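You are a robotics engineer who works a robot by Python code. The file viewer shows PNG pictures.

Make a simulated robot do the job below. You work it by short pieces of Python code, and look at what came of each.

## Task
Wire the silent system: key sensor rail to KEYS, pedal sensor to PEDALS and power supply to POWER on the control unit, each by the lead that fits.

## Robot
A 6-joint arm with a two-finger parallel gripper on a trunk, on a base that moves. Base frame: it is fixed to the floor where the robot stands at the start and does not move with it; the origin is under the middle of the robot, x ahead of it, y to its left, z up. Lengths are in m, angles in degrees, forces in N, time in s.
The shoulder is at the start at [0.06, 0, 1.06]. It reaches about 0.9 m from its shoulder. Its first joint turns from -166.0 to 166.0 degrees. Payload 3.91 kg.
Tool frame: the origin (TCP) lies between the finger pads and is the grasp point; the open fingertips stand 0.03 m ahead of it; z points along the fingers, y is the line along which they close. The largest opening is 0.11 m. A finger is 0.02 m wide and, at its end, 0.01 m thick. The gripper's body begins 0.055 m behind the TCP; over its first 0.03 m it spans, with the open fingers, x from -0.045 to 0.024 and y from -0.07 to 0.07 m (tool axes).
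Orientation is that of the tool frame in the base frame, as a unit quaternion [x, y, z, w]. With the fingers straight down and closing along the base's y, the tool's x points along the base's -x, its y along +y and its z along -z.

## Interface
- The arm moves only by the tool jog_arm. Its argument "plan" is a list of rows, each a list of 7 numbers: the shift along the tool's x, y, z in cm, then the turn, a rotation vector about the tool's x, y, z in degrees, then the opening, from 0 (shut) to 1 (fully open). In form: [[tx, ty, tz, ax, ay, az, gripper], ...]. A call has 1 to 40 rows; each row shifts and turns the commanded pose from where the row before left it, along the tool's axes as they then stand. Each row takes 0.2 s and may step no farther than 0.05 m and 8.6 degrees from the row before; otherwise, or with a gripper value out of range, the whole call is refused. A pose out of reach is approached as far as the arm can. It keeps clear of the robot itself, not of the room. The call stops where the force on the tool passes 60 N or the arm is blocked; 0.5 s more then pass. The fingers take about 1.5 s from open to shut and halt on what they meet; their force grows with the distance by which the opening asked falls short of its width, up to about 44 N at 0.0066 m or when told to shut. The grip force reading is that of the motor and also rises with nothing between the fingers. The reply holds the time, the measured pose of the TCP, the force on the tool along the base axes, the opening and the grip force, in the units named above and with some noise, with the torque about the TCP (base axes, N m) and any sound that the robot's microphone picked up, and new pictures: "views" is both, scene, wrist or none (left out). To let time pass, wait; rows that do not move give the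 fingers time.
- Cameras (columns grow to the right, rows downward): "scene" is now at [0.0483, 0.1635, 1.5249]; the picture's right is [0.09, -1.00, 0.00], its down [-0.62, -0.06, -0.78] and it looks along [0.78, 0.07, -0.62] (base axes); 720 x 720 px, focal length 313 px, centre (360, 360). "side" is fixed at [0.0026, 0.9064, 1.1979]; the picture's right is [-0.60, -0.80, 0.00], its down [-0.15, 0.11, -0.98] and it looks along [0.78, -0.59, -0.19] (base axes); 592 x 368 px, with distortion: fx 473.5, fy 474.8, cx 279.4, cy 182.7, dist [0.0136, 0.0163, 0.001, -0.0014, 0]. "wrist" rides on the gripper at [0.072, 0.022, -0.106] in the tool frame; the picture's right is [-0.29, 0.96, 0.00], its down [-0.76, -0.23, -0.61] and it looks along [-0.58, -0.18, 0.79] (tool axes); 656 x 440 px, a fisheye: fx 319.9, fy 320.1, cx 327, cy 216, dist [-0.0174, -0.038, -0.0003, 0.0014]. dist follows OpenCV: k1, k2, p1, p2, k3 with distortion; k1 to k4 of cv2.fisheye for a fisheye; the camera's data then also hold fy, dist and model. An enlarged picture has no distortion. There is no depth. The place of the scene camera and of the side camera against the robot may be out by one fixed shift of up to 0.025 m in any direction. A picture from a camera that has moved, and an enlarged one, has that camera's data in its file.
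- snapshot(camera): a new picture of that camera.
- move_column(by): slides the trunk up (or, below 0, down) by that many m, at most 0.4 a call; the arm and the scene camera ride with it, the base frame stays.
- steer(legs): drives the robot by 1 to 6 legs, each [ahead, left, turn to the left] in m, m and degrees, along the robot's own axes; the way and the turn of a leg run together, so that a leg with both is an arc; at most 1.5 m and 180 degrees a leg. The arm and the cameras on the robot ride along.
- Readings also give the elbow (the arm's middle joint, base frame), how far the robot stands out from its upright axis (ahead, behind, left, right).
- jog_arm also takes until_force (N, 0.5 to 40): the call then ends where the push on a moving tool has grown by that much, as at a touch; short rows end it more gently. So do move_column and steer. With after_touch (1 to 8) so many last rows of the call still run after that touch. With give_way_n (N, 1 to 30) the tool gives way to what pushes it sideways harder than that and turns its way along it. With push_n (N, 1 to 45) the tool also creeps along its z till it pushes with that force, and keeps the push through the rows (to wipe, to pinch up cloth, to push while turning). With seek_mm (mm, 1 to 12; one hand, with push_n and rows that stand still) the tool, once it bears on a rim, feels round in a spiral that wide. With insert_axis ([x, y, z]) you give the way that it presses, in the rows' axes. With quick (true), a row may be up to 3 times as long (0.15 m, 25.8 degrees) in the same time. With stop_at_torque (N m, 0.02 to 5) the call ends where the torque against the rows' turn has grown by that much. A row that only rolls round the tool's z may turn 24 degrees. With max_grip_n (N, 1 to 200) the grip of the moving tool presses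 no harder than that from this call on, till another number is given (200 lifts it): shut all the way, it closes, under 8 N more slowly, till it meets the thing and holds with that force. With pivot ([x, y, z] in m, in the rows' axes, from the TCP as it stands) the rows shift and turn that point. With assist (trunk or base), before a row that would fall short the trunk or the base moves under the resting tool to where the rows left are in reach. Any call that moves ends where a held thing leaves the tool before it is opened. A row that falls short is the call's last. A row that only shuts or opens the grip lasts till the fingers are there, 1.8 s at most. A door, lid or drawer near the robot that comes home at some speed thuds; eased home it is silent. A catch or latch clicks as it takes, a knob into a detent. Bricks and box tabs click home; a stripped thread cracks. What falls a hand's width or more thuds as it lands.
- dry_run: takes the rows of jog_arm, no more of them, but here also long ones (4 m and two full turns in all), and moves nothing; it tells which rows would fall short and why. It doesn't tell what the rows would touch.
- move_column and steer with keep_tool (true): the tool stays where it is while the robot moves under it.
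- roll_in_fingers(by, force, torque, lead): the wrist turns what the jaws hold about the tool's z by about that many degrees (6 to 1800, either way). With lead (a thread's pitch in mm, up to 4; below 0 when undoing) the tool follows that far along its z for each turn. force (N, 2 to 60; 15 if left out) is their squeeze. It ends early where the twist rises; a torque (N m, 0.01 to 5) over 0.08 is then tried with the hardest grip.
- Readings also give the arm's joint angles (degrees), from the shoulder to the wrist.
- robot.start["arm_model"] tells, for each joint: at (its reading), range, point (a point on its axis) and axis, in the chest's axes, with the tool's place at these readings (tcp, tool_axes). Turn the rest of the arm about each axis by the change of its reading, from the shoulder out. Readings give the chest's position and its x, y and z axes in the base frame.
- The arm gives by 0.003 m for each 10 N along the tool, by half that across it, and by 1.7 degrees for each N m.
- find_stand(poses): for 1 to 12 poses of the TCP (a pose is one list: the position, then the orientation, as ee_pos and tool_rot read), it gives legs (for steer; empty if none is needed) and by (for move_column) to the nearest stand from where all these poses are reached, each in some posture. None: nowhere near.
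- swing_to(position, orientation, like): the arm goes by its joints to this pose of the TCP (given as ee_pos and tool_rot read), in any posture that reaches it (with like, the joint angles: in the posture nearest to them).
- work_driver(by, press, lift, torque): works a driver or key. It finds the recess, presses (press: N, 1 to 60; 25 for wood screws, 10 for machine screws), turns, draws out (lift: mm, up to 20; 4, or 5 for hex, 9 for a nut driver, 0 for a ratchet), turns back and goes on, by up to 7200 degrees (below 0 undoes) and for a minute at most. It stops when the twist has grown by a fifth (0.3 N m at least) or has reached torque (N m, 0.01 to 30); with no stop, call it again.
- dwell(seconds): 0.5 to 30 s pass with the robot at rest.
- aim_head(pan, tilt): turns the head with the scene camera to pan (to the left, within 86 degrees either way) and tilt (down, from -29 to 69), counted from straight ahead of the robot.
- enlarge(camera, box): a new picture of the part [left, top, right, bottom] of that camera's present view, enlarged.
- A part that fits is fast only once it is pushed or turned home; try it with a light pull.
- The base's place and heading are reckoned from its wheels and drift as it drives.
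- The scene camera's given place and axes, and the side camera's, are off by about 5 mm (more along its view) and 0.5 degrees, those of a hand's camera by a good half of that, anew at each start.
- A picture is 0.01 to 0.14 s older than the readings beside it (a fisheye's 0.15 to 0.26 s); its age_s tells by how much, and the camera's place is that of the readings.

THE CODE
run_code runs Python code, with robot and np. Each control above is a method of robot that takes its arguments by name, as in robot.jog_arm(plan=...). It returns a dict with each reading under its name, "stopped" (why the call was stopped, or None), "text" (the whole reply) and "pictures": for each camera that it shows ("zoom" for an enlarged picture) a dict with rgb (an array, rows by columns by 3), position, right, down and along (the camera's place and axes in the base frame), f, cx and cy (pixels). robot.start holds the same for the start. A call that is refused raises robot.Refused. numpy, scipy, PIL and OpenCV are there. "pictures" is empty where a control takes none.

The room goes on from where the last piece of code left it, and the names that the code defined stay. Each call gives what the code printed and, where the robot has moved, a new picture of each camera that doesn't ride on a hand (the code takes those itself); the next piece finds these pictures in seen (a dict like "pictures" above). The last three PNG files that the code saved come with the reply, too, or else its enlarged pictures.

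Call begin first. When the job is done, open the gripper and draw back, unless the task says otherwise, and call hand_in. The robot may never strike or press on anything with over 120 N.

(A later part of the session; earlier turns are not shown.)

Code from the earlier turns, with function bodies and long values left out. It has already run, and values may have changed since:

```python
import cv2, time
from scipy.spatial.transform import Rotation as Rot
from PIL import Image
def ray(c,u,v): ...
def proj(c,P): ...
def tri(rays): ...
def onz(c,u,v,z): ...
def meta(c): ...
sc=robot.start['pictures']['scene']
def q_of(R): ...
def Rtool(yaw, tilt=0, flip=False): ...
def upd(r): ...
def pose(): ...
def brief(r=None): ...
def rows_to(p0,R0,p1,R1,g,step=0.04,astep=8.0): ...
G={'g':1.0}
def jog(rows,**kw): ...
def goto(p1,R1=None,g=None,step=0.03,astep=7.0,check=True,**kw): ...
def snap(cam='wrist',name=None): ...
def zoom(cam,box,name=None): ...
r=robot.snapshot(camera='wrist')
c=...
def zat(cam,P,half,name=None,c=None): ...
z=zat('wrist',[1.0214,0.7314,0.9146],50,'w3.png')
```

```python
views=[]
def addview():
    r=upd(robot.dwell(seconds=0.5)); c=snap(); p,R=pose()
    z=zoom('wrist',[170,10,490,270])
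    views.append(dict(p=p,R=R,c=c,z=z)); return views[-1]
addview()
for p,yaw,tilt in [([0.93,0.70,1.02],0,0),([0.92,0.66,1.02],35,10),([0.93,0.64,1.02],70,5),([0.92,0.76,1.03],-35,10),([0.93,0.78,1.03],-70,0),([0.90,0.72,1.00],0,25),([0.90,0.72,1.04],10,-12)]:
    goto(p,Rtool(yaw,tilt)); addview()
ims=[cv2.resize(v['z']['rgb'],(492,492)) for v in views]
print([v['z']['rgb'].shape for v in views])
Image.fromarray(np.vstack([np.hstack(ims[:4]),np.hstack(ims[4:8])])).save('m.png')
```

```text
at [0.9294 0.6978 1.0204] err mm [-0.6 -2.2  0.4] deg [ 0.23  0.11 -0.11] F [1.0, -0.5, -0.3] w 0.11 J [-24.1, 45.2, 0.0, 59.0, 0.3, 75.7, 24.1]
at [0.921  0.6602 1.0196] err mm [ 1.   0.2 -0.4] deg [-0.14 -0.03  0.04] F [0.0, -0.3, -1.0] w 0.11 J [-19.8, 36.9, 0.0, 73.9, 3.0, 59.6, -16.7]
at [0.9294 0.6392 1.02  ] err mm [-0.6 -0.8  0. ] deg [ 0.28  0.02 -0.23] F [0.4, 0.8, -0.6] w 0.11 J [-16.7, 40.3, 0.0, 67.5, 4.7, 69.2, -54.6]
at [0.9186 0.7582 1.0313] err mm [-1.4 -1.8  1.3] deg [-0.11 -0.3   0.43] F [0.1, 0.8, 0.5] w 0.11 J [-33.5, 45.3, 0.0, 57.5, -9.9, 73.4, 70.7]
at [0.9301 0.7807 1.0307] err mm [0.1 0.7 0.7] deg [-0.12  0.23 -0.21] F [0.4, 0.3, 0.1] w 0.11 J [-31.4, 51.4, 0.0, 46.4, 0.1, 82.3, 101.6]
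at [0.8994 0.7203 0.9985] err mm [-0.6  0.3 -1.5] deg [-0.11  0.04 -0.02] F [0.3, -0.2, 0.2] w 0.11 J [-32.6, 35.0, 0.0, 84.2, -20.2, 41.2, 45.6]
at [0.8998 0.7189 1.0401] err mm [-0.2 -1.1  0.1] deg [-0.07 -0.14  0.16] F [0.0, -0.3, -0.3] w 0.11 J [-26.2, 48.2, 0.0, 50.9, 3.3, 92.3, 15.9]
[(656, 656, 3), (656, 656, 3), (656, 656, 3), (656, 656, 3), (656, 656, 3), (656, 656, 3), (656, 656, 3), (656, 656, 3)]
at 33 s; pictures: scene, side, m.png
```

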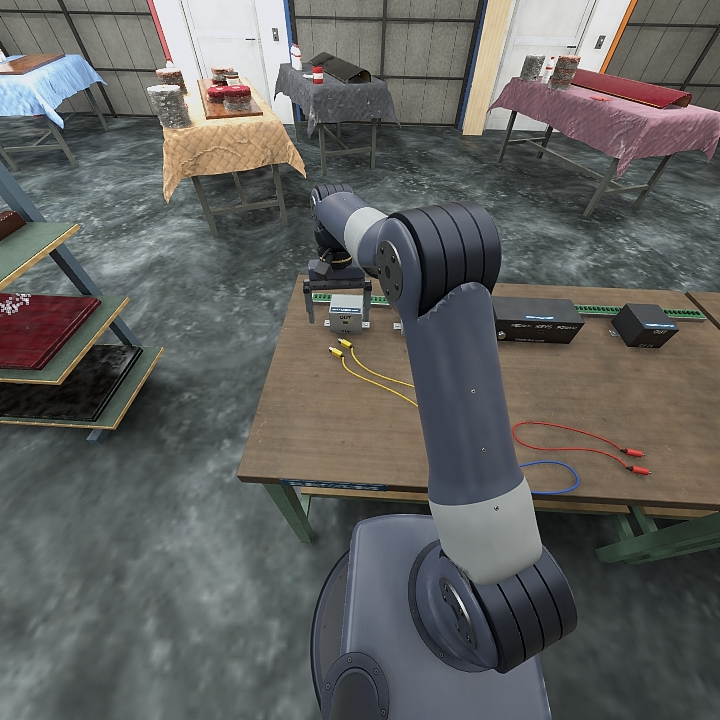

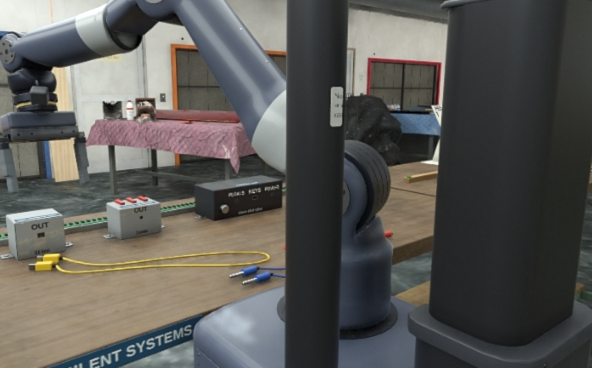

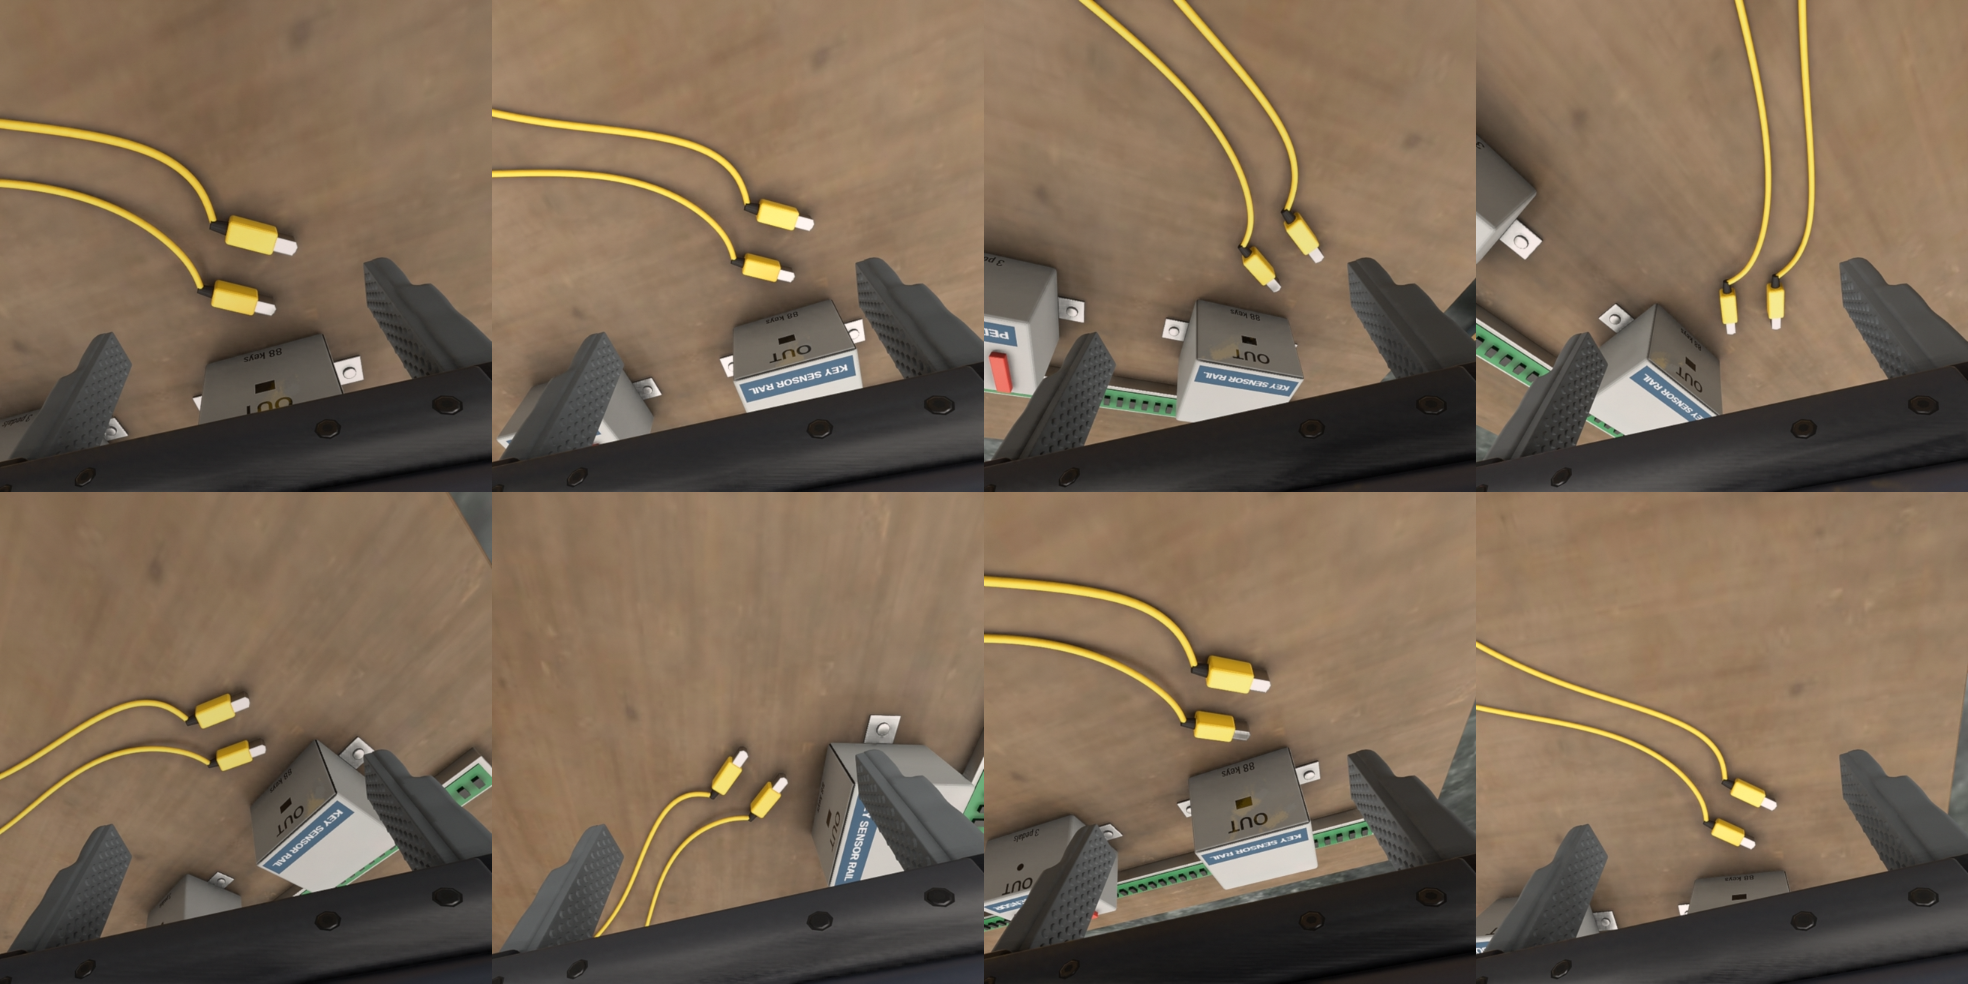

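```python
from scipy.optimize import least_squares
from scipy import ndimage as ndi
def colmask(rgb,col):
    h=cv2.cvtColor(rgb,cv2.COLOR_RGB2HSV).astype(int); H,Sa,V=h[...,0],h[...,1],h[...,2]
    if col=='y': return ((H>18)&(H<34)&(Sa>120)&(V>120)).astype(np.uint8)
    if col=='b': return ((H>100)&(H<125)&(Sa>120)&(V>60)).astype(np.uint8)
    if col=='r': return (((H<6)|(H>170))&(Sa>130)&(V>70)).astype(np.uint8)
def blob(rgb,col,uv,k):
    m=colmask(rgb,col); m=ndi.binary_fill_holes(m).astype(np.uint8)
    mo=cv2.morphologyEx(m,cv2.MORPH_OPEN,cv2.getStructuringElement(cv2.MORPH_ELLIPSE,(k,k)))
    n,l,st,ce=cv2.connectedComponentsWithStats(mo)
    i=1+np.argmin(np.linalg.norm(ce[1:]-uv,axis=1))
    mm=(cv2.dilate((l==i).astype(np.uint8),np.ones((3,3),np.uint8))&m)
    hull=cv2.convexHull(cv2.findNonZero(mm)); M=cv2.moments(hull)
    return np.array([M['m10']/M['m00'],M['m01']/M['m00']]),hull[:,0]
def darkc(rgb,uv,rad):
    g=rgb.astype(float).mean(2); u,v=int(uv[0]),int(uv[1]); s=g[v-rad:v+rad+1,u-rad:u+rad+1]
    t=(np.percentile(s,3)+np.median(s))/2+3
    n,l,st,ce=cv2.connectedComponentsWithStats((s<t).astype(np.uint8))
    i=l[rad,rad] or 1+np.argmin(np.linalg.norm(ce[1:]-rad,axis=1))
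    hull=cv2.convexHull(cv2.findNonZero((l==i).astype(np.uint8))); M=cv2.moments(hull)
    return np.array([M['m10']/M['m00']+u-rad,M['m01']/M['m00']+v-rad])
man=[[(251,235),(234,298),(264,387)],[(778,215),(761,268),(786,338)],[(1302,236),(1260,268),(1249,341)],[(1776,302),(1728,305),(1684,360)],
[(215,712),(234,756),(286,805)],[(728,776),(766,800),(829,818)],[(1230,675),(1215,726),(1243,802)],[(1748,793),(1728,833),(1739,897)]]
obs=[]
for i,v in enumerate(views):
    off=np.array([492*(i%4),492*(i//4)]); rgb=v['z']['rgb']
    for j in range(3):
        uv=(np.array(man[i][j])-off)*656/492
        m=blob(rgb,'y',uv,13)[0] if j<2 else darkc(rgb,uv,18)
        if np.linalg.norm(m-uv)>3: print('far',i,j,m,uv)
        obs.append((i,j,m))
def corr(c,x):
    # x: shift (camera axes, m), rotation (camera axes, rad)
    A=np.stack([c['right'],c['down'],c['along']],1); U,_,Vt=np.linalg.svd(A); A=U@Vt
    d=dict(c); d['position']=c['position']+A@x[:3]; B=A@Rot.from_rotvec(x[3:6]).as_matrix()
    d['right'],d['down'],d['along']=B.T; return d
P0=np.array([tri([ray(views[i]['z'],*m) for i,jj,m in obs if jj==j])[0] for j in range(3)]); print(P0)
def res(x):
    cs=[corr(v['z'],x[:6]) for v in views]; P=x[6:].reshape(-1,3)
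    return np.concatenate([proj(cs[i],P[j])[0]-0.5-m for i,j,m in obs]+[x[:3]/0.003*0.5,x[3:6]/0.005*0.5])
x0=np.r_[np.zeros(6),P0.ravel()]; print(res(x0).std())
s=least_squares(res,x0,x_scale=0.001); print(s.fun.std(),s.x[:3]*1000,np.degrees(s.x[3:6]),s.x[6:].reshape(-1,3)); print(s.fun[:48].reshape(8,6).round(1))
print(np.sqrt(np.diag(np.linalg.inv(s.jac.T@s.jac)))*s.fun.std()*1000)
HE=s.x[:6].copy(); YP=s.x[6:].reshape(-1,3)
```

```text
far 1 0 [374.9337 284.026 ] [381.3333 286.6667]
far 2 0 [366.6    356.1807] [424.     314.6667]
Traceback (most recent call last):
  File "code10", line 31, in <module>
    m=blob(rgb,'y',uv,13)[0] if j<2 else darkc(rgb,uv,18)
      ~~~~^^^^^^^^^^^^^^^
  File "code10", line 13, in blob
    i=1+np.argmin(np.linalg.norm(ce[1:]-uv,axis=1))
        ~~~~~~~~~^^^^^^^^^^^^^^^^^^^^^^^^^^^^^^^^^^
ValueError: attempt to get argmin of an empty sequence
at 33 s; pictures: none, as the robot has not moved
```

```python
for i in range(8):
    off=np.array([492*(i%4),492*(i//4)]); uv=((np.array(man[i][0])-off)*656/492).astype(int)
    h=cv2.cvtColor(views[i]['z']['rgb'],cv2.COLOR_RGB2HSV); print(h[uv[1],uv[0]],h[50,300])
def colmask(rgb,col):
    f=rgb.astype(int);R,Gc,B=f[...,0],f[...,1],f[...,2]
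    if col=='y': return ((Gc-B>62)&(R>130)).astype(np.uint8)
    if col=='b': return ((B-R>25)&(B>70)).astype(np.uint8)
    if col=='r': return ((R-Gc>60)).astype(np.uint8)
obs=[];ims=[]
for i,v in enumerate(views):
    off=np.array([492*(i%4),492*(i//4)]); rgb=v['z']['rgb']
    for j in range(3):
        uv=(np.array(man[i][j])-off)*656/492
        m=blob(rgb,'y',uv,13)[0] if j<2 else darkc(rgb,uv,18)
        if np.linalg.norm(m-uv)>3: print('far',i,j,m,uv)
        obs.append((i,j,m))
def corr(c,x):
    A=np.stack([c['right'],c['down'],c['along']],1); U,_,Vt=np.linalg.svd(A); A=U@Vt
    d=dict(c); d['position']=c['position']+A@x[:3]; B=A@Rot.from_rotvec(x[3:6]).as_matrix()
    d['right'],d['down'],d['along']=B.T; return d
P0=np.array([tri([ray(views[i]['z'],*m) for i,jj,m in obs if jj==j])[0] for j in range(3)]); print(P0)
def res(x):
    cs=[corr(v['z'],x[:6]) for v in views]; P=x[6:].reshape(-1,3)
    return np.concatenate([proj(cs[i],P[j])[0]-m for i,j,m in obs]+[x[:3]/0.003*0.5,x[3:6]/0.005*0.5])
x0=np.r_[np.zeros(6),P0.ravel()]; print(res(x0).std())
s=least_squares(res,x0,x_scale=0.001); print(s.fun.std(),s.x[:3]*1000,np.degrees(s.x[3:6]),s.x[6:].reshape(-1,3)); print(s.fun[:48].reshape(8,6).round(1))
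print(np.sqrt(np.diag(np.linalg.inv(s.jac.T@s.jac)))*s.fun.std()*1000)
HE=s.x[:6].copy(); YP=s.x[6:].reshape(-1,3)
```

```text
[ 25 140 233] [ 14  93 124]
[ 27 123 255] [ 15  94 146]
[ 26 112 239] [ 25 147 240]
[ 26 105 246] [ 15  90 145]
[ 26 121 225] [ 16  92 138]
[ 26 132 245] [ 16  90 153]
[ 26 119 249] [ 15  95 151]
[ 26 120 255] [ 16  95 151]
far 3 1 [336.6069 410.5792] [336.     406.6667]
far 3 2 [285.6667 485.1706] [277.3333 480.    ]
far 5 0 [311.7173 380.3405] [314.6667 378.6667]
[[0.9289 0.7336 0.8586]
 [0.9631 0.7134 0.8584]
 [1.0097 0.7192 0.8931]]
1.7498426104449922
1.0543785712487592 [-0.8368  0.7657 -4.9887] [-0.0365  0.5075  0.0791] [[0.9286 0.7355 0.8584]
 [0.9634 0.7151 0.8582]
 [1.0108 0.721  0.8938]]
[[-0.1 -0.3  0.  -0.3 -0.1 -1.1]
 [ 1.5  0.7  1.4  0.8  1.4  1. ]
 [ 2.4 -0.6  2.1 -0.3  1.9  0.6]
 [-1.7 -1.6 -1.2 -2.1 -1.6 -1. ]
 [-0.5  1.3 -0.3  1.2 -0.4  1.1]
 [-0.9 -1.6 -0.9 -1.1 -0.9 -0.2]
 [-1.4  0.8 -1.1  0.8 -1.1 -0.5]
 [ 0.6  0.6  0.5  0.7  0.4  0.9]]
[1.1527 1.2709 1.5023 3.7841 3.8069 4.5004 0.4551 0.4001 1.3654 0.3739
 0.317  1.4038 0.5207 0.4053 1.229 ]
at 33 s; pictures: none, as the robot has not moved
```

```python
SH=np.array([1.0108,0.721,0.8938])-np.array([1.0214,0.7314,0.9146]); print(SH)
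KEYS0=np.array([1.0385,0.213,0.9144])+SH
def wz(P,half=50,name=None):
    c=corr(snap(),HE); return corr(zat('wrist',P,half,name,c),HE)
cv=[]
goto([0.88,0.45,1.04],Rtool(0,0))
for p,yaw,tilt in [([0.95,0.20,0.98],0,10),([0.96,0.205,0.94],0,10),([0.95,0.25,0.96],-30,20),([0.95,0.16,0.96],25,15)]:
    goto(p,Rtool(yaw,tilt)); upd(robot.dwell(seconds=0.5))
    cv.append(wz(KEYS0,95))
Image.fromarray(np.vstack([np.hstack([c['rgb'] for c in cv[:2]]),np.hstack([c['rgb'] for c in cv[2:]])])).save('m.png')
for c in cv: print(proj(c,KEYS0))
```

```text
[-0.0106 -0.0104 -0.0208]
at [0.8815 0.45   1.0369] err mm [ 1.5  0.  -3.1] deg [ 0.11  0.11 -0.11] F [0.5, 0.9, 0.1] w 0.11 J [2.5, 30.0, 0.0, 80.8, 0.0, 69.3, -2.5]
at [0.951  0.2006 0.9799] err mm [ 1.   0.6 -0.1] deg [0.09 0.02 0.24] F [-0.3, -0.5, 0.9] w 0.11 J [28.7, 48.7, 0.0, 60.7, 5.6, 61.9, -31.1]
at [0.9587 0.205  0.9406] err mm [-1.3  0.   0.6] deg [0.1  0.02 0.12] F [-1.0, -0.5, -0.4] w 0.11 J [27.9, 52.4, 0.0, 61.1, 5.7, 57.8, -30.8]
at [0.9508 0.2499 0.962 ] err mm [ 0.8 -0.1  2. ] deg [-0.04 -0.28 -0.26] F [-0.1, 0.1, 0.4] w 0.11 J [21.6, 42.7, 0.0, 77.2, -4.5, 40.1, 11.6]
at [0.9494 0.1599 0.9596] err mm [-0.6 -0.1 -0.4] deg [-0.15 -0.1   0.14] F [-0.5, 0.6, 0.2] w 0.11 J [34.8, 53.8, 0.0, 55.8, 14.4, 63.3, -65.7]
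[[315.3191 341.3143]]
[[318.8537 325.7612]]
[[319.8392 338.778 ]]
[[312.6739 334.4828]]
at 45 s; pictures: scene, side, m.png
```

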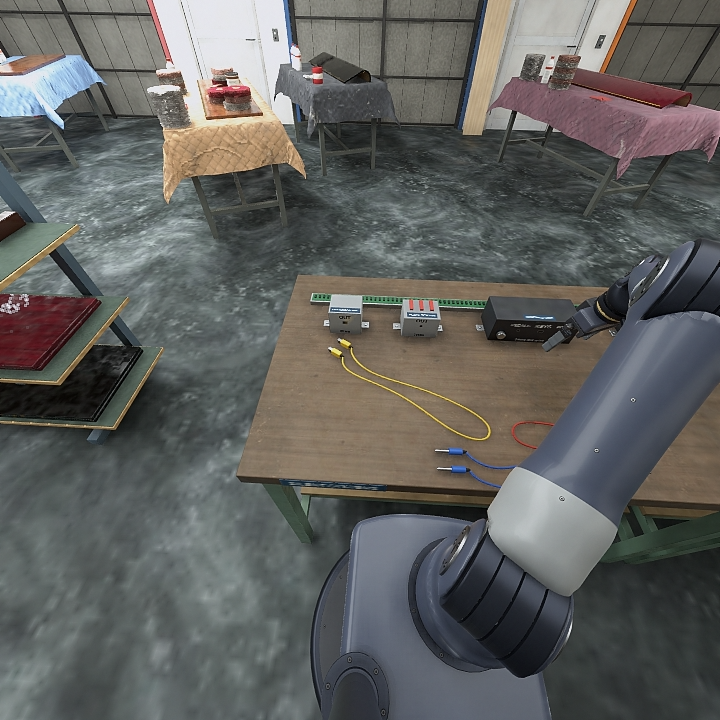

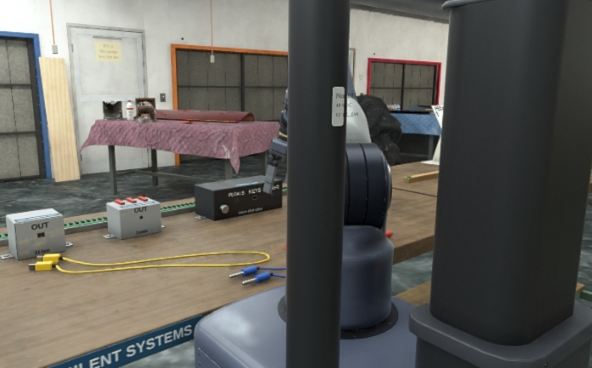

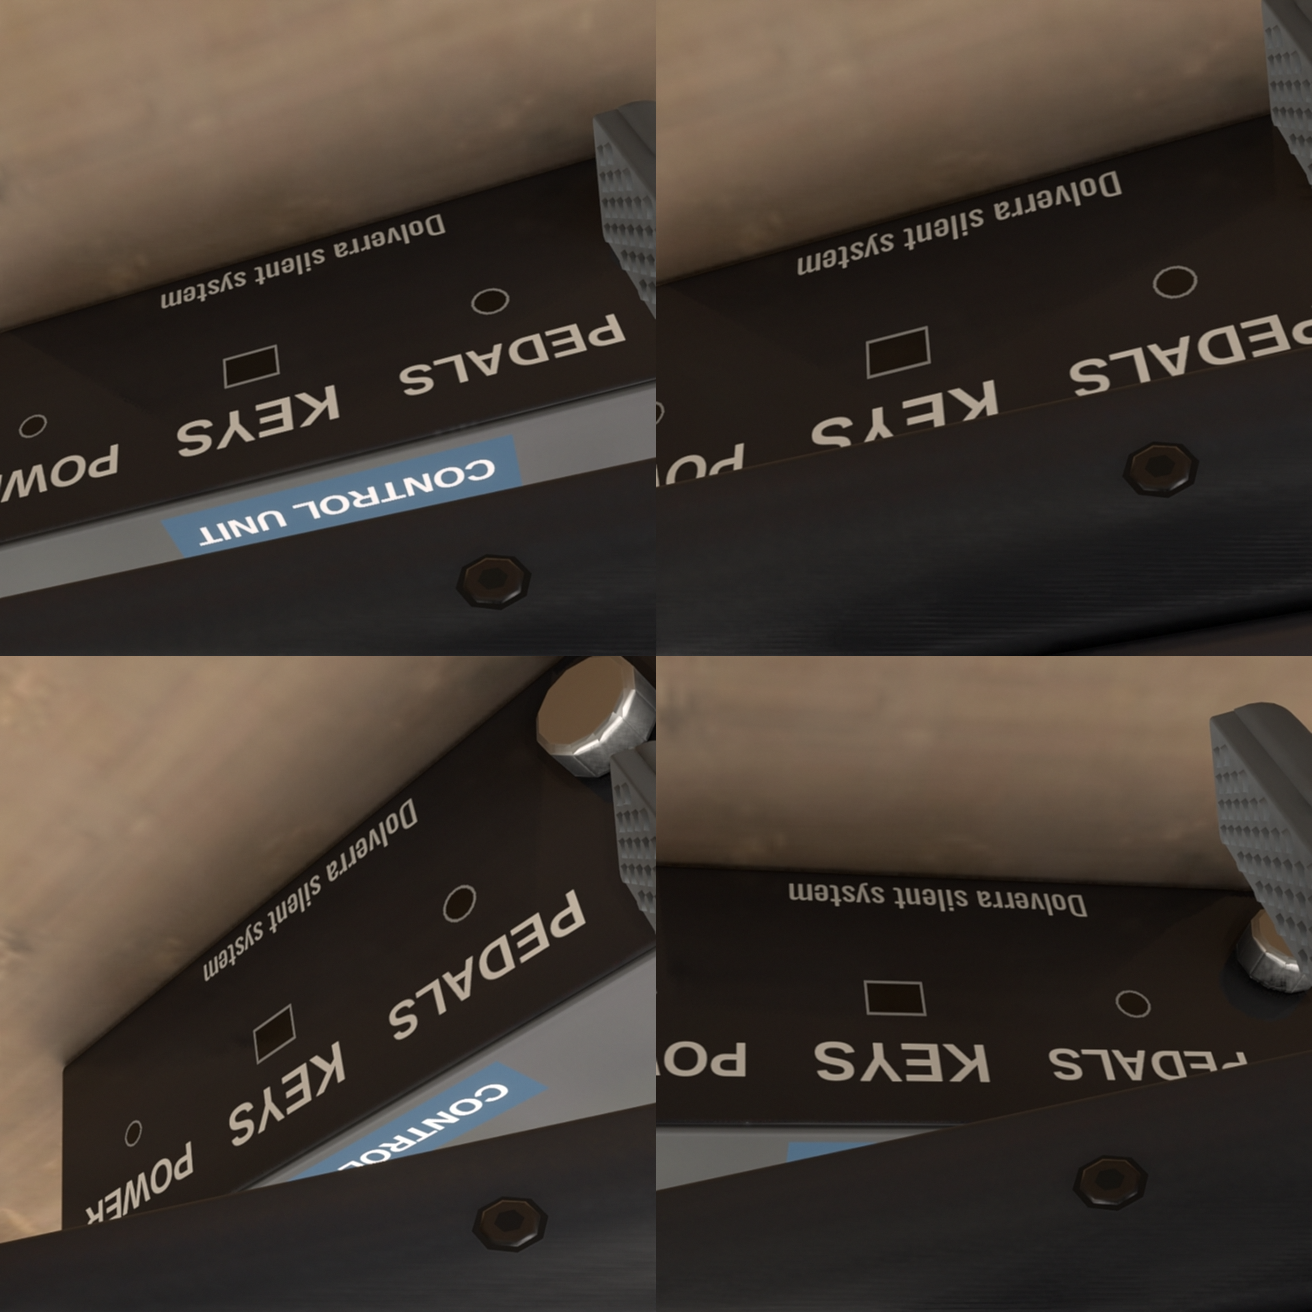

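```python
def ringc(rgb,uv,rad):
    g=rgb.astype(float).mean(2); u,v=int(uv[0]),int(uv[1]); u0=max(0,u-rad);v0=max(0,v-rad); s=g[v0:v+rad+1,u0:u+rad+1]
    t=np.median(s)+22
    n,l,st,ce=cv2.connectedComponentsWithStats((s>t).astype(np.uint8))
    ok=[i for i in range(1,n) if st[i,4]>25]
    i=min(ok,key=lambda i:np.linalg.norm(ce[i]+[u0,v0]-np.array(uv)))
    hull=cv2.convexHull(cv2.findNonZero((l==i).astype(np.uint8))); M=cv2.moments(hull)
    return np.array([M['m10']/M['m00']+u0,M['m01']/M['m00']+v0]),hull[:,0]+[u0,v0]
mk={'KEYS':[(0,250,367),(1,242,352),(2,274,378),(3,239,342)],'PEDALS':[(0,490,301),(1,519,282),(2,459,247),(3,477,347)],'POWER':[(0,33,426),(2,133,477)]}
SK={};cobs=[]
for k,l in mk.items():
    ms=[ringc(cv[i]['rgb'],(u,v),40 if k=='KEYS' else 26)[0] for i,u,v in l]
    cobs+=[(k,i,m) for (i,_,_),m in zip(l,ms)]
    SK[k],e=tri([ray(cv[i],*m) for (i,_,_),m in zip(l,ms)]); print(k,SK[k],e,np.round(ms,1).tolist())
def onplane(c,u,v,P,n):
    o,d=ray(c,u,v); return o+d*((P-o)@n)/(d@n)
nrm=np.array([np.cos(np.radians(1.7)),np.sin(np.radians(1.7)),0])
for u,v in [(210,342),(273,326),(274,361),(211,378)]: print(onplane(cv[1],u,v,SK['KEYS'],nrm))
goto([0.88,0.45,1.02],Rtool(20,0),g=0.4)
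goto([YP[1][0],YP[1][1],1.0],Rtool(60,0))
goto([YP[1][0],YP[1][1],0.925],Rtool(60,0)); upd(robot.dwell(seconds=0.5))
snap('wrist','w1.png'); za=wz(YP[1],55,'w2.png'); print(proj(za,YP[1]))
```

```text
KEYS [1.0301 0.1848 0.8943] [0.48, 0.31, 0.37, 0.68] [[250.7, 366.2], [241.6, 352.0], [273.9, 377.6], [238.3, 341.9]]
PEDALS [1.0279 0.2452 0.8948] [0.49, 0.19, 0.45, 0.61] [[489.9, 300.9], [518.8, 281.7], [459.2, 247.2], [476.6, 347.5]]
POWER [1.0315 0.1251 0.8945] [0.15, 0.15] [[32.4, 425.6], [133.0, 477.0]]
[1.0303 0.1775 0.8887]
[1.0299 0.1922 0.8888]
[1.0299 0.1917 0.8987]
[1.0303 0.1773 0.899 ]
at [0.8868 0.4519 1.0195] err mm [ 6.8  1.9 -0.5] deg [-0.13  0.09 -0.3 ] F [-0.6, 0.3, 0.6] w 0.0436 J [2.2, 31.9, 0.0, 81.3, -0.2, 66.8, -21.8]
at [0.9556 0.7124 0.9998] err mm [-7.797  -2.6978 -0.2   ] deg [-0.07  0.36  0.16] F [-0.5, 0.0, 0.1] w 0.0436 J [-24.4, 51.3, 0.0, 51.8, 0.1, 77.1, -35.8]
at [0.9652 0.7164 0.9264] err mm [1.803  1.3022 1.4   ] deg [-0.16  0.04  0.16] F [0.3, -0.3, -0.2] w 0.0436 J [-24.3, 57.7, 0.0, 53.1, -0.2, 69.1, -35.7]
[[329.9804 349.8057]]
at 53 s; pictures: scene, side, w1.png, w2.png
```

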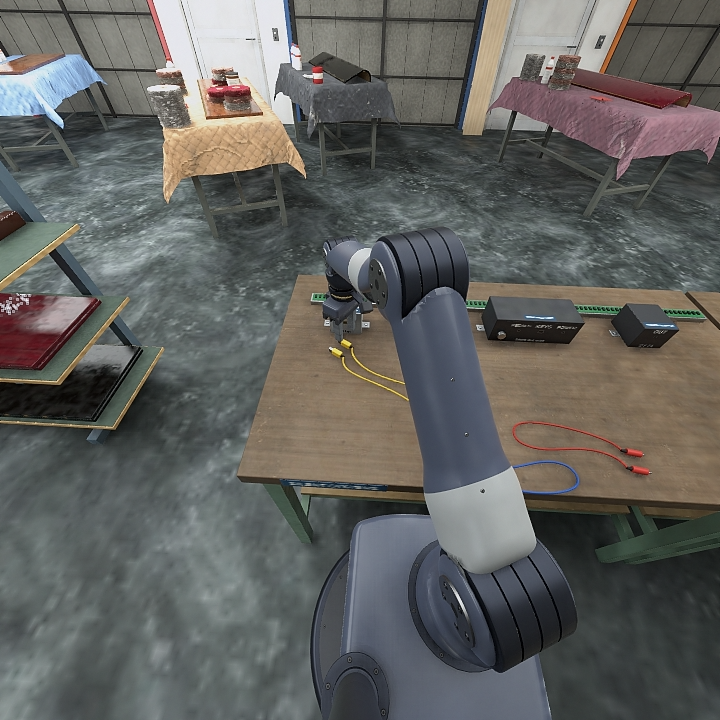

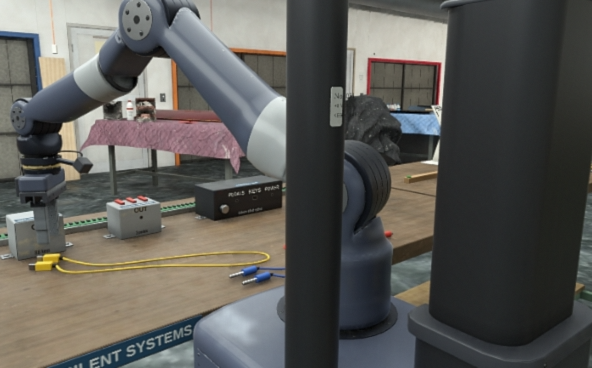

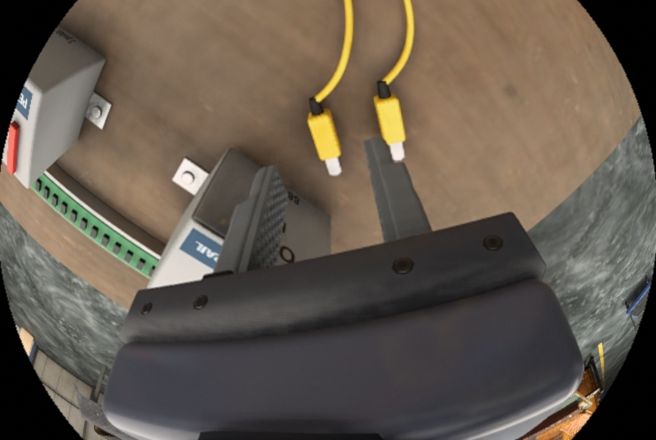

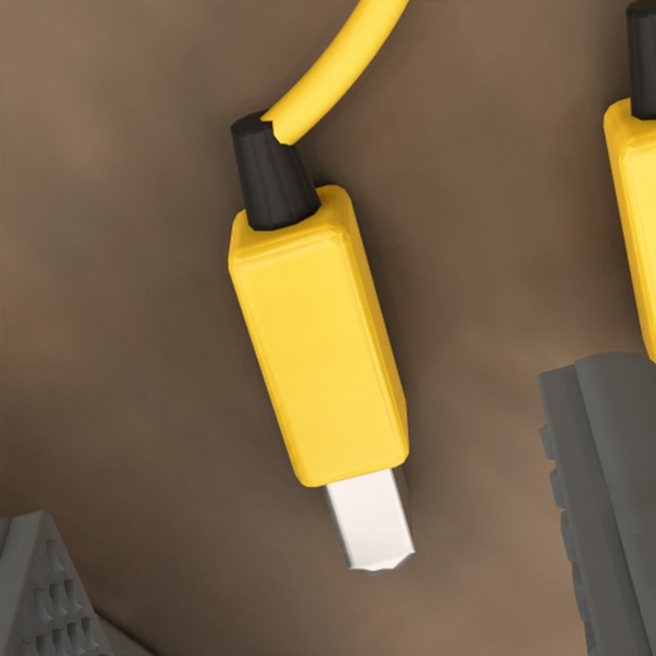

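```python
def show(c,pts,z):
    P=np.array([onz(c,u,v,z) for u,v in pts]); return P
top=show(za,[(228,262),(348,233),(407,458),(300,487)],0.8652); print(top)
print('w',np.linalg.norm(top[0]-top[1]),np.linalg.norm(top[2]-top[3]),'l',np.linalg.norm(top[0]-top[3]),np.linalg.norm(top[1]-top[2]))
d=(top[3]-top[0])+(top[2]-top[1]); print('yaw',np.degrees(np.arctan2(d[1],d[0])),top.mean(0))
mt=show(za,[(327,485),(391,469),(414,553),(350,569)],0.863); print(mt,np.linalg.norm(mt[0]-mt[1]),np.linalg.norm(mt[2]-mt[3]))
goto([0.93,0.74,0.95],Rtool(-20,20)); upd(robot.dwell(seconds=0.5))
zb=wz(YP[1],55,'w2.png'); print(proj(zb,top))
zs=zoom('side',[22,248,72,278],'s.png')
```

```text
[[0.9615 0.6992 0.8652]
 [0.9511 0.7059 0.8652]
 [0.9645 0.7276 0.8652]
 [0.975  0.7215 0.8652]]
w 0.012401324793238147 0.012121151405777823 l 0.026088723267686787 0.0254641217865991
yaw 58.67246764501488 [0.963  0.7135 0.8652]
[[0.9736 0.7243 0.863 ]
 [0.9673 0.7281 0.863 ]
 [0.973  0.7374 0.863 ]
 [0.9795 0.7335 0.863 ]] 0.0073096199871769355 0.007558344308143394
at [0.9298 0.7406 0.9484] err mm [-0.2  0.6 -1.6] deg [ 0.05 -0.14 -0.34] F [-0.6, -0.3, 0.6] w 0.0436 J [-33.7, 47.6, 0.0, 70.8, -21.0, 51.2, 65.7]
[[234.4877 441.2247]
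 [219.6702 369.4405]
 [425.2733 343.4404]
 [435.0518 414.2648]]
at 56 s; pictures: scene, side, w2.png, s.png
```

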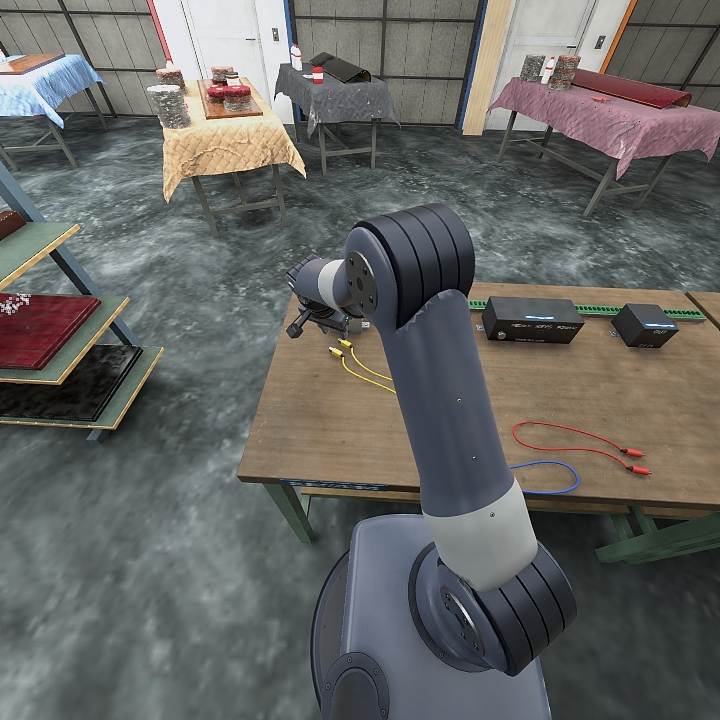

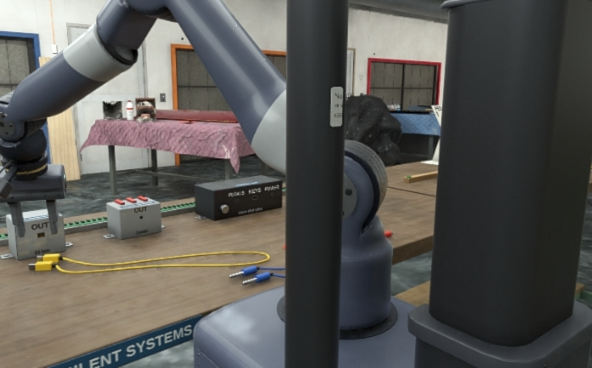

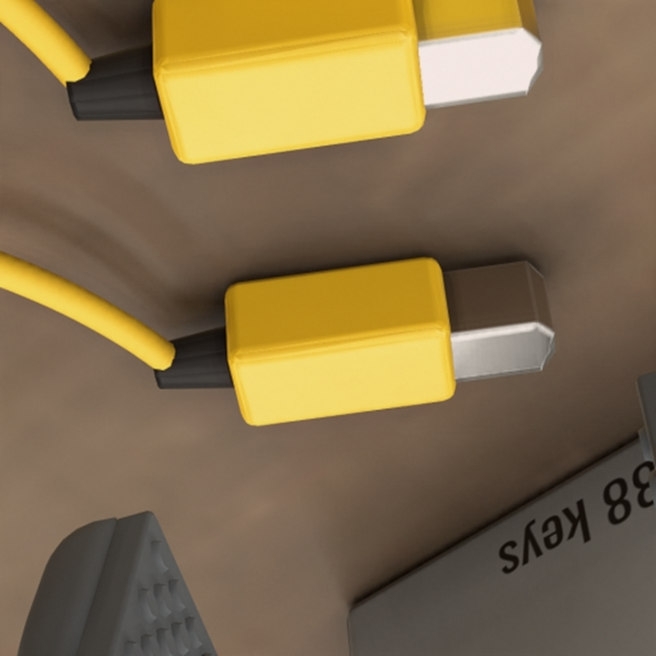

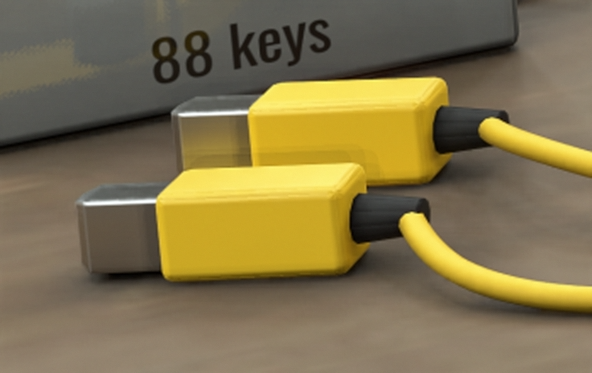

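```python
ax=np.array([np.cos(np.radians(58.7)),np.sin(np.radians(58.7)),0]); nn=np.array([-ax[1],ax[0],0])
ctr=np.array([0.9632,0.7143,0.8582])
for nm,off,pts in [('body',0.00625,[(330,268),(336,337)]),('metal',0.00375,[(490,265),(497,327)])]:
    P=[onplane(zb,u,v,ctr+nn*off,nn) for u,v in pts]; print(nm,P,P[1][2]-P[0][2])
def settle(t=0.5): return upd(robot.dwell(seconds=t))
def err(p1,R1):
    p,R=pose(); return (p-p1)*1000,np.degrees(Rot.from_matrix(R@R1.T).as_rotvec())
def go(p1,R1=None,g=None,tol=0.6,atol=0.35,n=3,step=0.025,astep=6.0,quiet=False,**kw):
    p1=np.array(p1,float); p,R=pose()
    if R1 is None: R1=R
    if g is None: g=G['g']
    G['g']=g
    for i in range(n):
        p,R=pose(); rows=rows_to(p,R,p1,R1,g,step,astep)
        if len(rows)>3:
            t=robot.dry_run(plan=rows_to(p,R,p1,R1,g,0.1,20))['text']
            if 'every row is in reach' not in t: raise Exception(t)
        r=jog(rows+[[0,0,0,0,0,0,g]]*2,**kw)
        e,a=err(p1,R1)
        if r['stopped'] or (np.linalg.norm(e)<tol and np.linalg.norm(a)<atol): break
    if not quiet: print('at',pose()[0],'it',i,'err',e.round(1),a.round(2),'F',r['wrist_force'],'w',r['grip_width'],'J',r['joint angles'])
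    return r
def shift(d,g=None,n=1,hold=0,**kw):
    p,R=pose()
    if g is None: g=G['g']
    G['g']=g
    row=[float(a) for a in R.T@np.array(d,float)*100/n]+[0,0,0,g]
    return jog([row]*n+[[0,0,0,0,0,0,g]]*hold,**kw)
go([0.93,0.74,1.0],Rtool(0,0),g=0.0,n=1)
go([0.955,0.62,0.99],Rtool(0,0),n=1)
go([0.955,0.62,0.895],Rtool(0,0))
r=shift([0,0,-0.022],n=22,until_force=2.0); print(r['text'])
r=settle(); print(r['text'])
```

```text
body [array([0.9586, 0.7187, 0.8498]), array([0.9585, 0.7186, 0.8625])] 0.012717883819703957
metal [array([0.9713, 0.7348, 0.8502]), array([0.971 , 0.7344, 0.8617])] 0.011499740556700777
at [0.9299 0.7388 1.0005] it 0 err [-0.1 -1.2  0.5] [0.   0.23 0.11] F [-0.1, -0.5, 0.7] w 0.0 J [-27.8, 49.4, 0.0, 55.1, 0.3, 75.7, 27.6]
at [0.953  0.6205 0.9874] it 0 err [-2.   0.5 -2.6] [ 0.23 -0.11 -0.46] F [0.5, 0.4, -0.2] w 0.0 J [-15.7, 46.3, 0.0, 63.1, 0.2, 70.3, 16.0]
at [0.9548 0.6219 0.8951] it 2 err [-0.2  1.9  0.1] [0.   0.   0.11] F [-0.4, 0.4, -0.7] w 0.0 J [-15.8, 54.2, 0.0, 66.2, 0.2, 59.5, 15.6]
STOPPED stopped in row 18: the force on the tool changed by as much as was asked; the commanded pose now lies on the row's line, as far along as the tool got
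time_s: 67.0
ee_pos: [0.9524, 0.6223, 0.8801]
tool_rot: [-0.001, 1.0, 0.0, 0.0]
wrist_force: [0.3, -0.2, -0.4]
wrist_torque: [-0.03, 0.03, 0.03]
grip_width: 0.0
grasp_force: 33.9
joint angles: [-15.9, 55.5, 0.0, 66.9, 0.1, 57.6, 15.7]
elbow: [0.6945, 0.5463, 1.2924]
joints allow a turn about the tool's z of: [150.0, -180.0]
trunk travel left (down, up): [-0.5, 0.09]
robot x, y, heading: [0.3603, 0.4708, 0.1]
stands out: [0.643, 0.296, 0.296, 0.296]
chest position: [0.3626, 0.4706, 1.0598]
chest axes: [[1.0, 0.0002, -0.0011], [-0.0002, 1.0, -0.0008], [0.0011, 0.0008, 1.0]]
head pan, tilt: [4.9, 50.0]
stopped in row 18: the force on the tool changed by as much as was asked; the commanded pose now lies on the row's line, as far along as the tool got
time_s: 67.5
ee_pos: [0.9524, 0.6223, 0.8801]
tool_rot: [-0.001, 1.0, 0.0, 0.0]
wrist_force: [0.2, 0.0, -0.6]
mean force: [-0.24, 0.13, 0.45]
wrist_torque: [0.0, -0.01, -0.01]
grip_width: 0.0
grasp_force: 33.9
joint angles: [-15.9, 55.5, 0.0, 66.9, 0.2, 57.6, 15.7]
elbow: [0.6945, 0.5463, 1.2924]
trunk travel left (down, up): [-0.5, 0.09]
robot x, y, heading: [0.3603, 0.4708, 0.1]
stands out: [0.643, 0.296, 0.296, 0.296]
chest position: [0.3627, 0.4706, 1.0598]
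chest axes: [[1.0, 0.0002, -0.0011], [-0.0002, 1.0, -0.0008], [0.0011, 0.0008, 1.0]]
head pan, tilt: [4.9, 50.0]
at 68 s; pictures: scene, side
```

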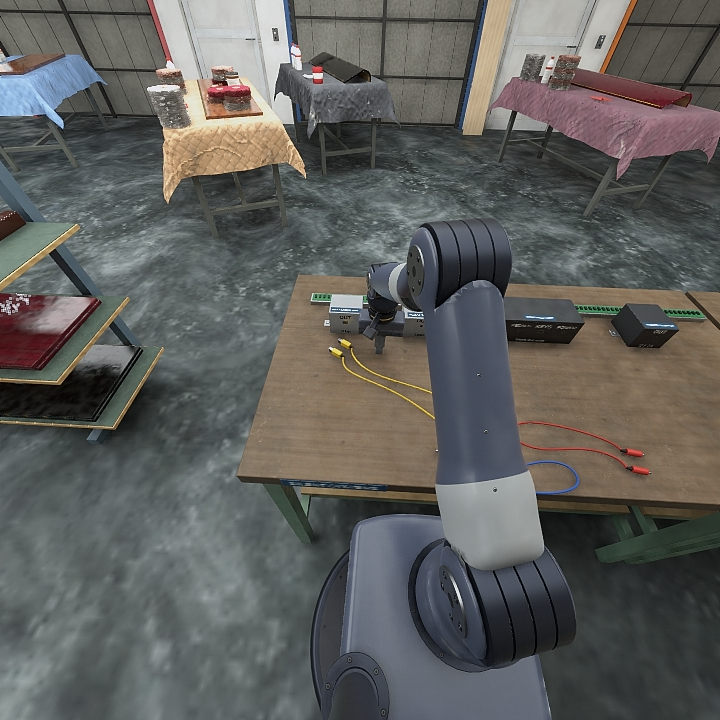

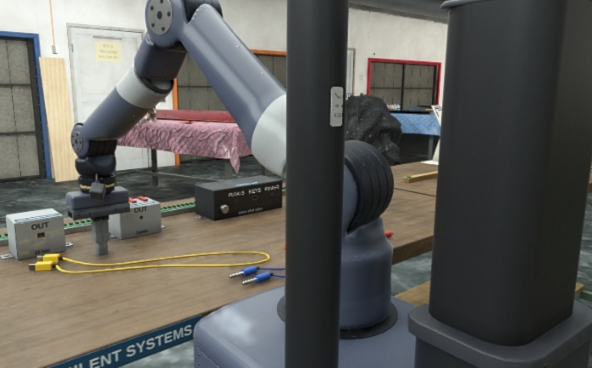

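```python
TZ=0.850
shift([0,0,0.02],n=2,hold=2); p0=pose()[0]; print(p0)
for axn,d in (('y',[0,0.001,0]),('x',[0.001,0,0]),('z',[0,0,0.001])):
    out=[]
    for sgn in (1,1,1,1,-1,-1,-1,-1,-1,-1,1,1):
        shift(np.array(d)*sgn,hold=2); out.append(((pose()[0]-p0)*1000).round(1).tolist())
    print(axn,out)
snap('wrist','w1.png'); zf=corr(zoom('wrist',[270,110,390,230],'w2.png'),HE)
p,R=pose()
for P in [(0.01,0,0.03),(-0.01,0,0.03),(0.01,0.01,0.03),(0.01,-0.01,0.03),(0.01,0,0)]: print(P,proj(zf,p+R@np.array(P)))
zoom('side',[80,215,125,260],'s.png')
```

```text
[0.9524 0.6216 0.8982]
y [[0.9, 0.2, 1.2], [0.7, 1.2, 2.1], [0.1, 3.6, 2.4], [1.3, 3.9, 0.7], [1.6, 2.5, 1.5], [1.6, 2.6, 1.4], [-0.6, 0.1, 1.5], [0.6, -1.0, 1.7], [-0.8, -2.2, 1.3], [-0.8, -2.2, 1.3], [-0.8, -2.2, 1.3], [0.7, -2.0, 2.2]]
x [[0.8, -0.8, 1.6], [0.9, -0.6, 1.1], [2.5, -0.6, 1.7], [3.0, -0.9, 1.1], [3.9, -0.7, 2.1], [2.2, 0.1, 1.7], [0.4, -0.5, 2.2], [0.3, -0.5, 2.0], [-2.5, -0.6, 2.7], [-1.7, -1.1, 2.8], [-1.7, 0.1, 2.8], [-0.3, -1.2, 1.7]]
z [[0.1, -0.8, 3.7], [0.1, -1.2, 3.8], [1.0, -1.1, 4.8], [1.0, -1.1, 4.8], [1.0, -1.1, 4.8], [1.7, 0.0, 3.4], [1.7, 0.0, 3.5], [0.1, -1.0, 1.9], [0.4, -1.0, 1.1], [0.0, -0.5, -1.6], [0.0, -0.5, -1.6], [1.2, -0.4, 1.2]]
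(0.01, 0, 0.03) [[265.7291 260.1938]]
(-0.01, 0, 0.03) [[326.093  435.5973]]
(0.01, 0.01, 0.03) [[369.9144 231.3781]]
(0.01, -0.01, 0.03) [[163.7706 288.3937]]
(0.01, 0, 0) [[260.9443 433.8002]]
at 94 s; pictures: scene, side, w1.png, w2.png, s.png
```

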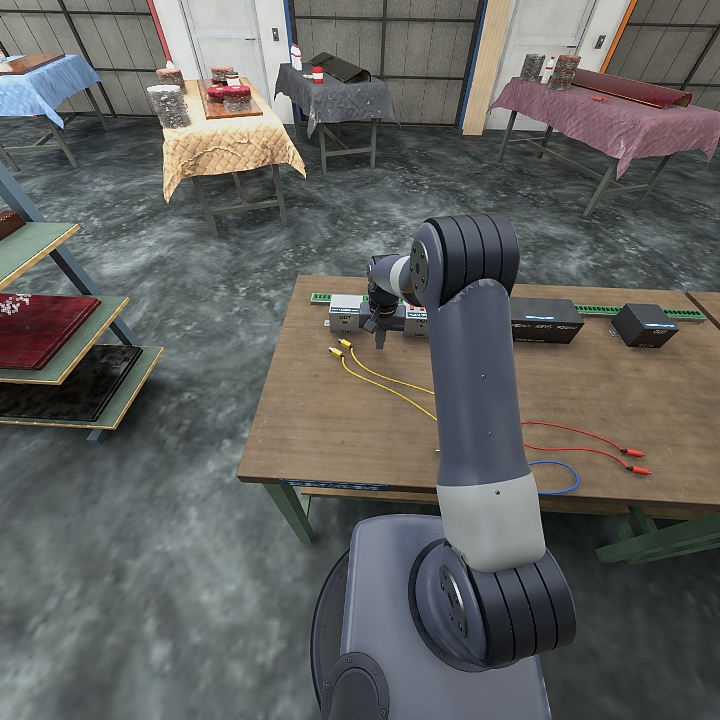

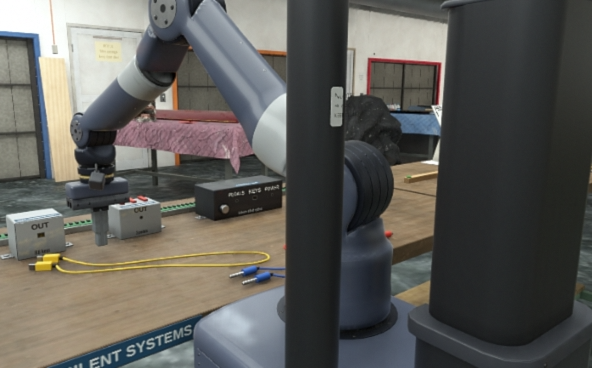

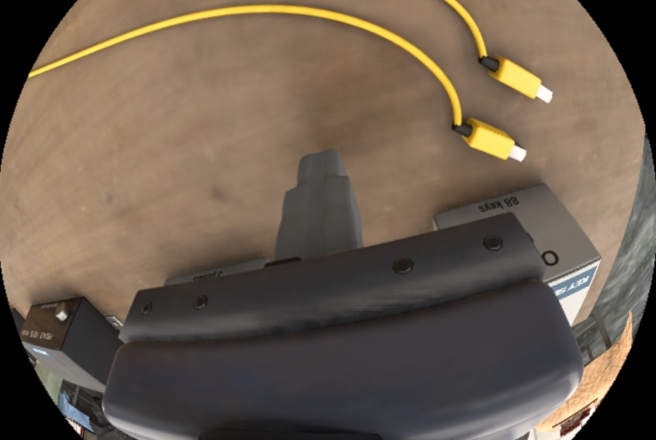

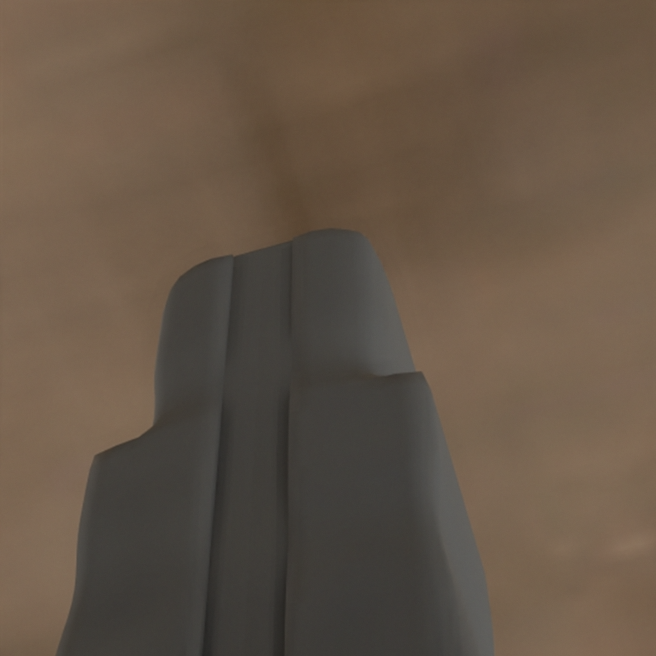

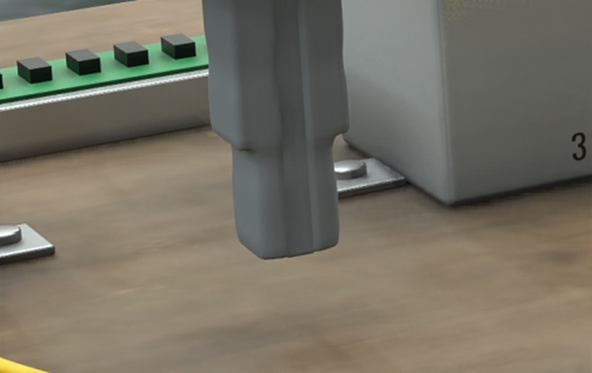

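```python
def go(p1,R1=None,g=None,tol=1.0,atol=0.4,n=3,step=0.025,astep=6.0,quiet=False,**kw):
    p1=np.array(p1,float); p,R=pose()
    if R1 is None: R1=R
    if g is None: g=G['g']
    G['g']=g
    for i in range(n):
        p,R=pose(); k=1.0 if i==0 else 0.6
        Rt=R@Rot.from_rotvec(k*Rot.from_matrix(R.T@R1).as_rotvec()).as_matrix()
        rows=rows_to(p,R,p+k*(p1-p),Rt,g,step,astep)
        if len(rows)>3:
            t=robot.dry_run(plan=rows_to(p,R,p1,R1,g,0.1,20))['text']
            if 'every row is in reach' not in t: raise Exception(t)
        r=jog(rows+[[0,0,0,0,0,0,g]]*2,**kw)
        e,a=err(p1,R1)
        if r['stopped'] or (np.linalg.norm(e)<tol and np.linalg.norm(a)<atol): break
    if not quiet: print('at',pose()[0],'it',i,'err',e.round(1),a.round(2),'F',r['wrist_force'],'w',r['grip_width'],'J',r['joint angles'])
    return r
def grip(g,n=1,**kw):
    G['g']=g; r=jog([[0,0,0,0,0,0,g]]*n,**kw); print('grip',r['grip_width'],r['grasp_force'],r['wrist_force'],r['ee_pos']); return r
def toolpt(P): p,R=pose(); return p+R@np.array(P,float)
def mark(c,Ps,name=None,col=(0,255,0)):
    im=c['rgb'].copy()
    for u,v in proj(c,np.array(Ps)): cv2.drawMarker(im,(int(round(u)),int(round(v))),col,cv2.MARKER_CROSS,10,1)
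    if name: Image.fromarray(im).save(name)
    return im
go([0.955,0.62,0.95],g=0.26,n=1)
go([0.9632,0.7143,0.95],Rtool(58.7,0),n=1)
go([0.9632,0.7143,0.905],Rtool(58.7,0),n=4)
zc=wz(toolpt([0,0,0.035]),65); p=pose()[0]
mark(zc,[[p[0],p[1],0.866],[p[0]+0.013*ax[0],p[1]+0.013*ax[1],0.866],[p[0]-0.013*ax[0],p[1]-0.013*ax[1],0.866]],'w2.png')
zoom('side',[15,230,85,285],'s.png')
```

```text
at [0.9556 0.62   0.9505] it 0 err [0.6 0.  0.5] [-0.    0.11 -0.  ] F [0.6, -0.2, -1.0] w 0.0289 J [-15.6, 49.7, 0.0, 64.1, 0.1, 66.2, 15.5]
at [0.9627 0.7144 0.9512] it 0 err [-0.5  0.1  1.2] [ 0.09  0.31 -0.13] F [0.4, -0.2, 0.7] w 0.0289 J [-24.2, 55.4, 0.0, 53.0, 0.1, 71.7, -34.3]
at [0.9639 0.7137 0.9048] it 0 err [ 0.7 -0.6 -0.2] [-0.14 -0.21  0.12] F [0.1, -0.5, -0.4] w 0.0289 J [-24.2, 59.0, 0.0, 54.9, -0.1, 65.9, -34.6]
at 98 s; pictures: scene, side, w2.png, s.png
```

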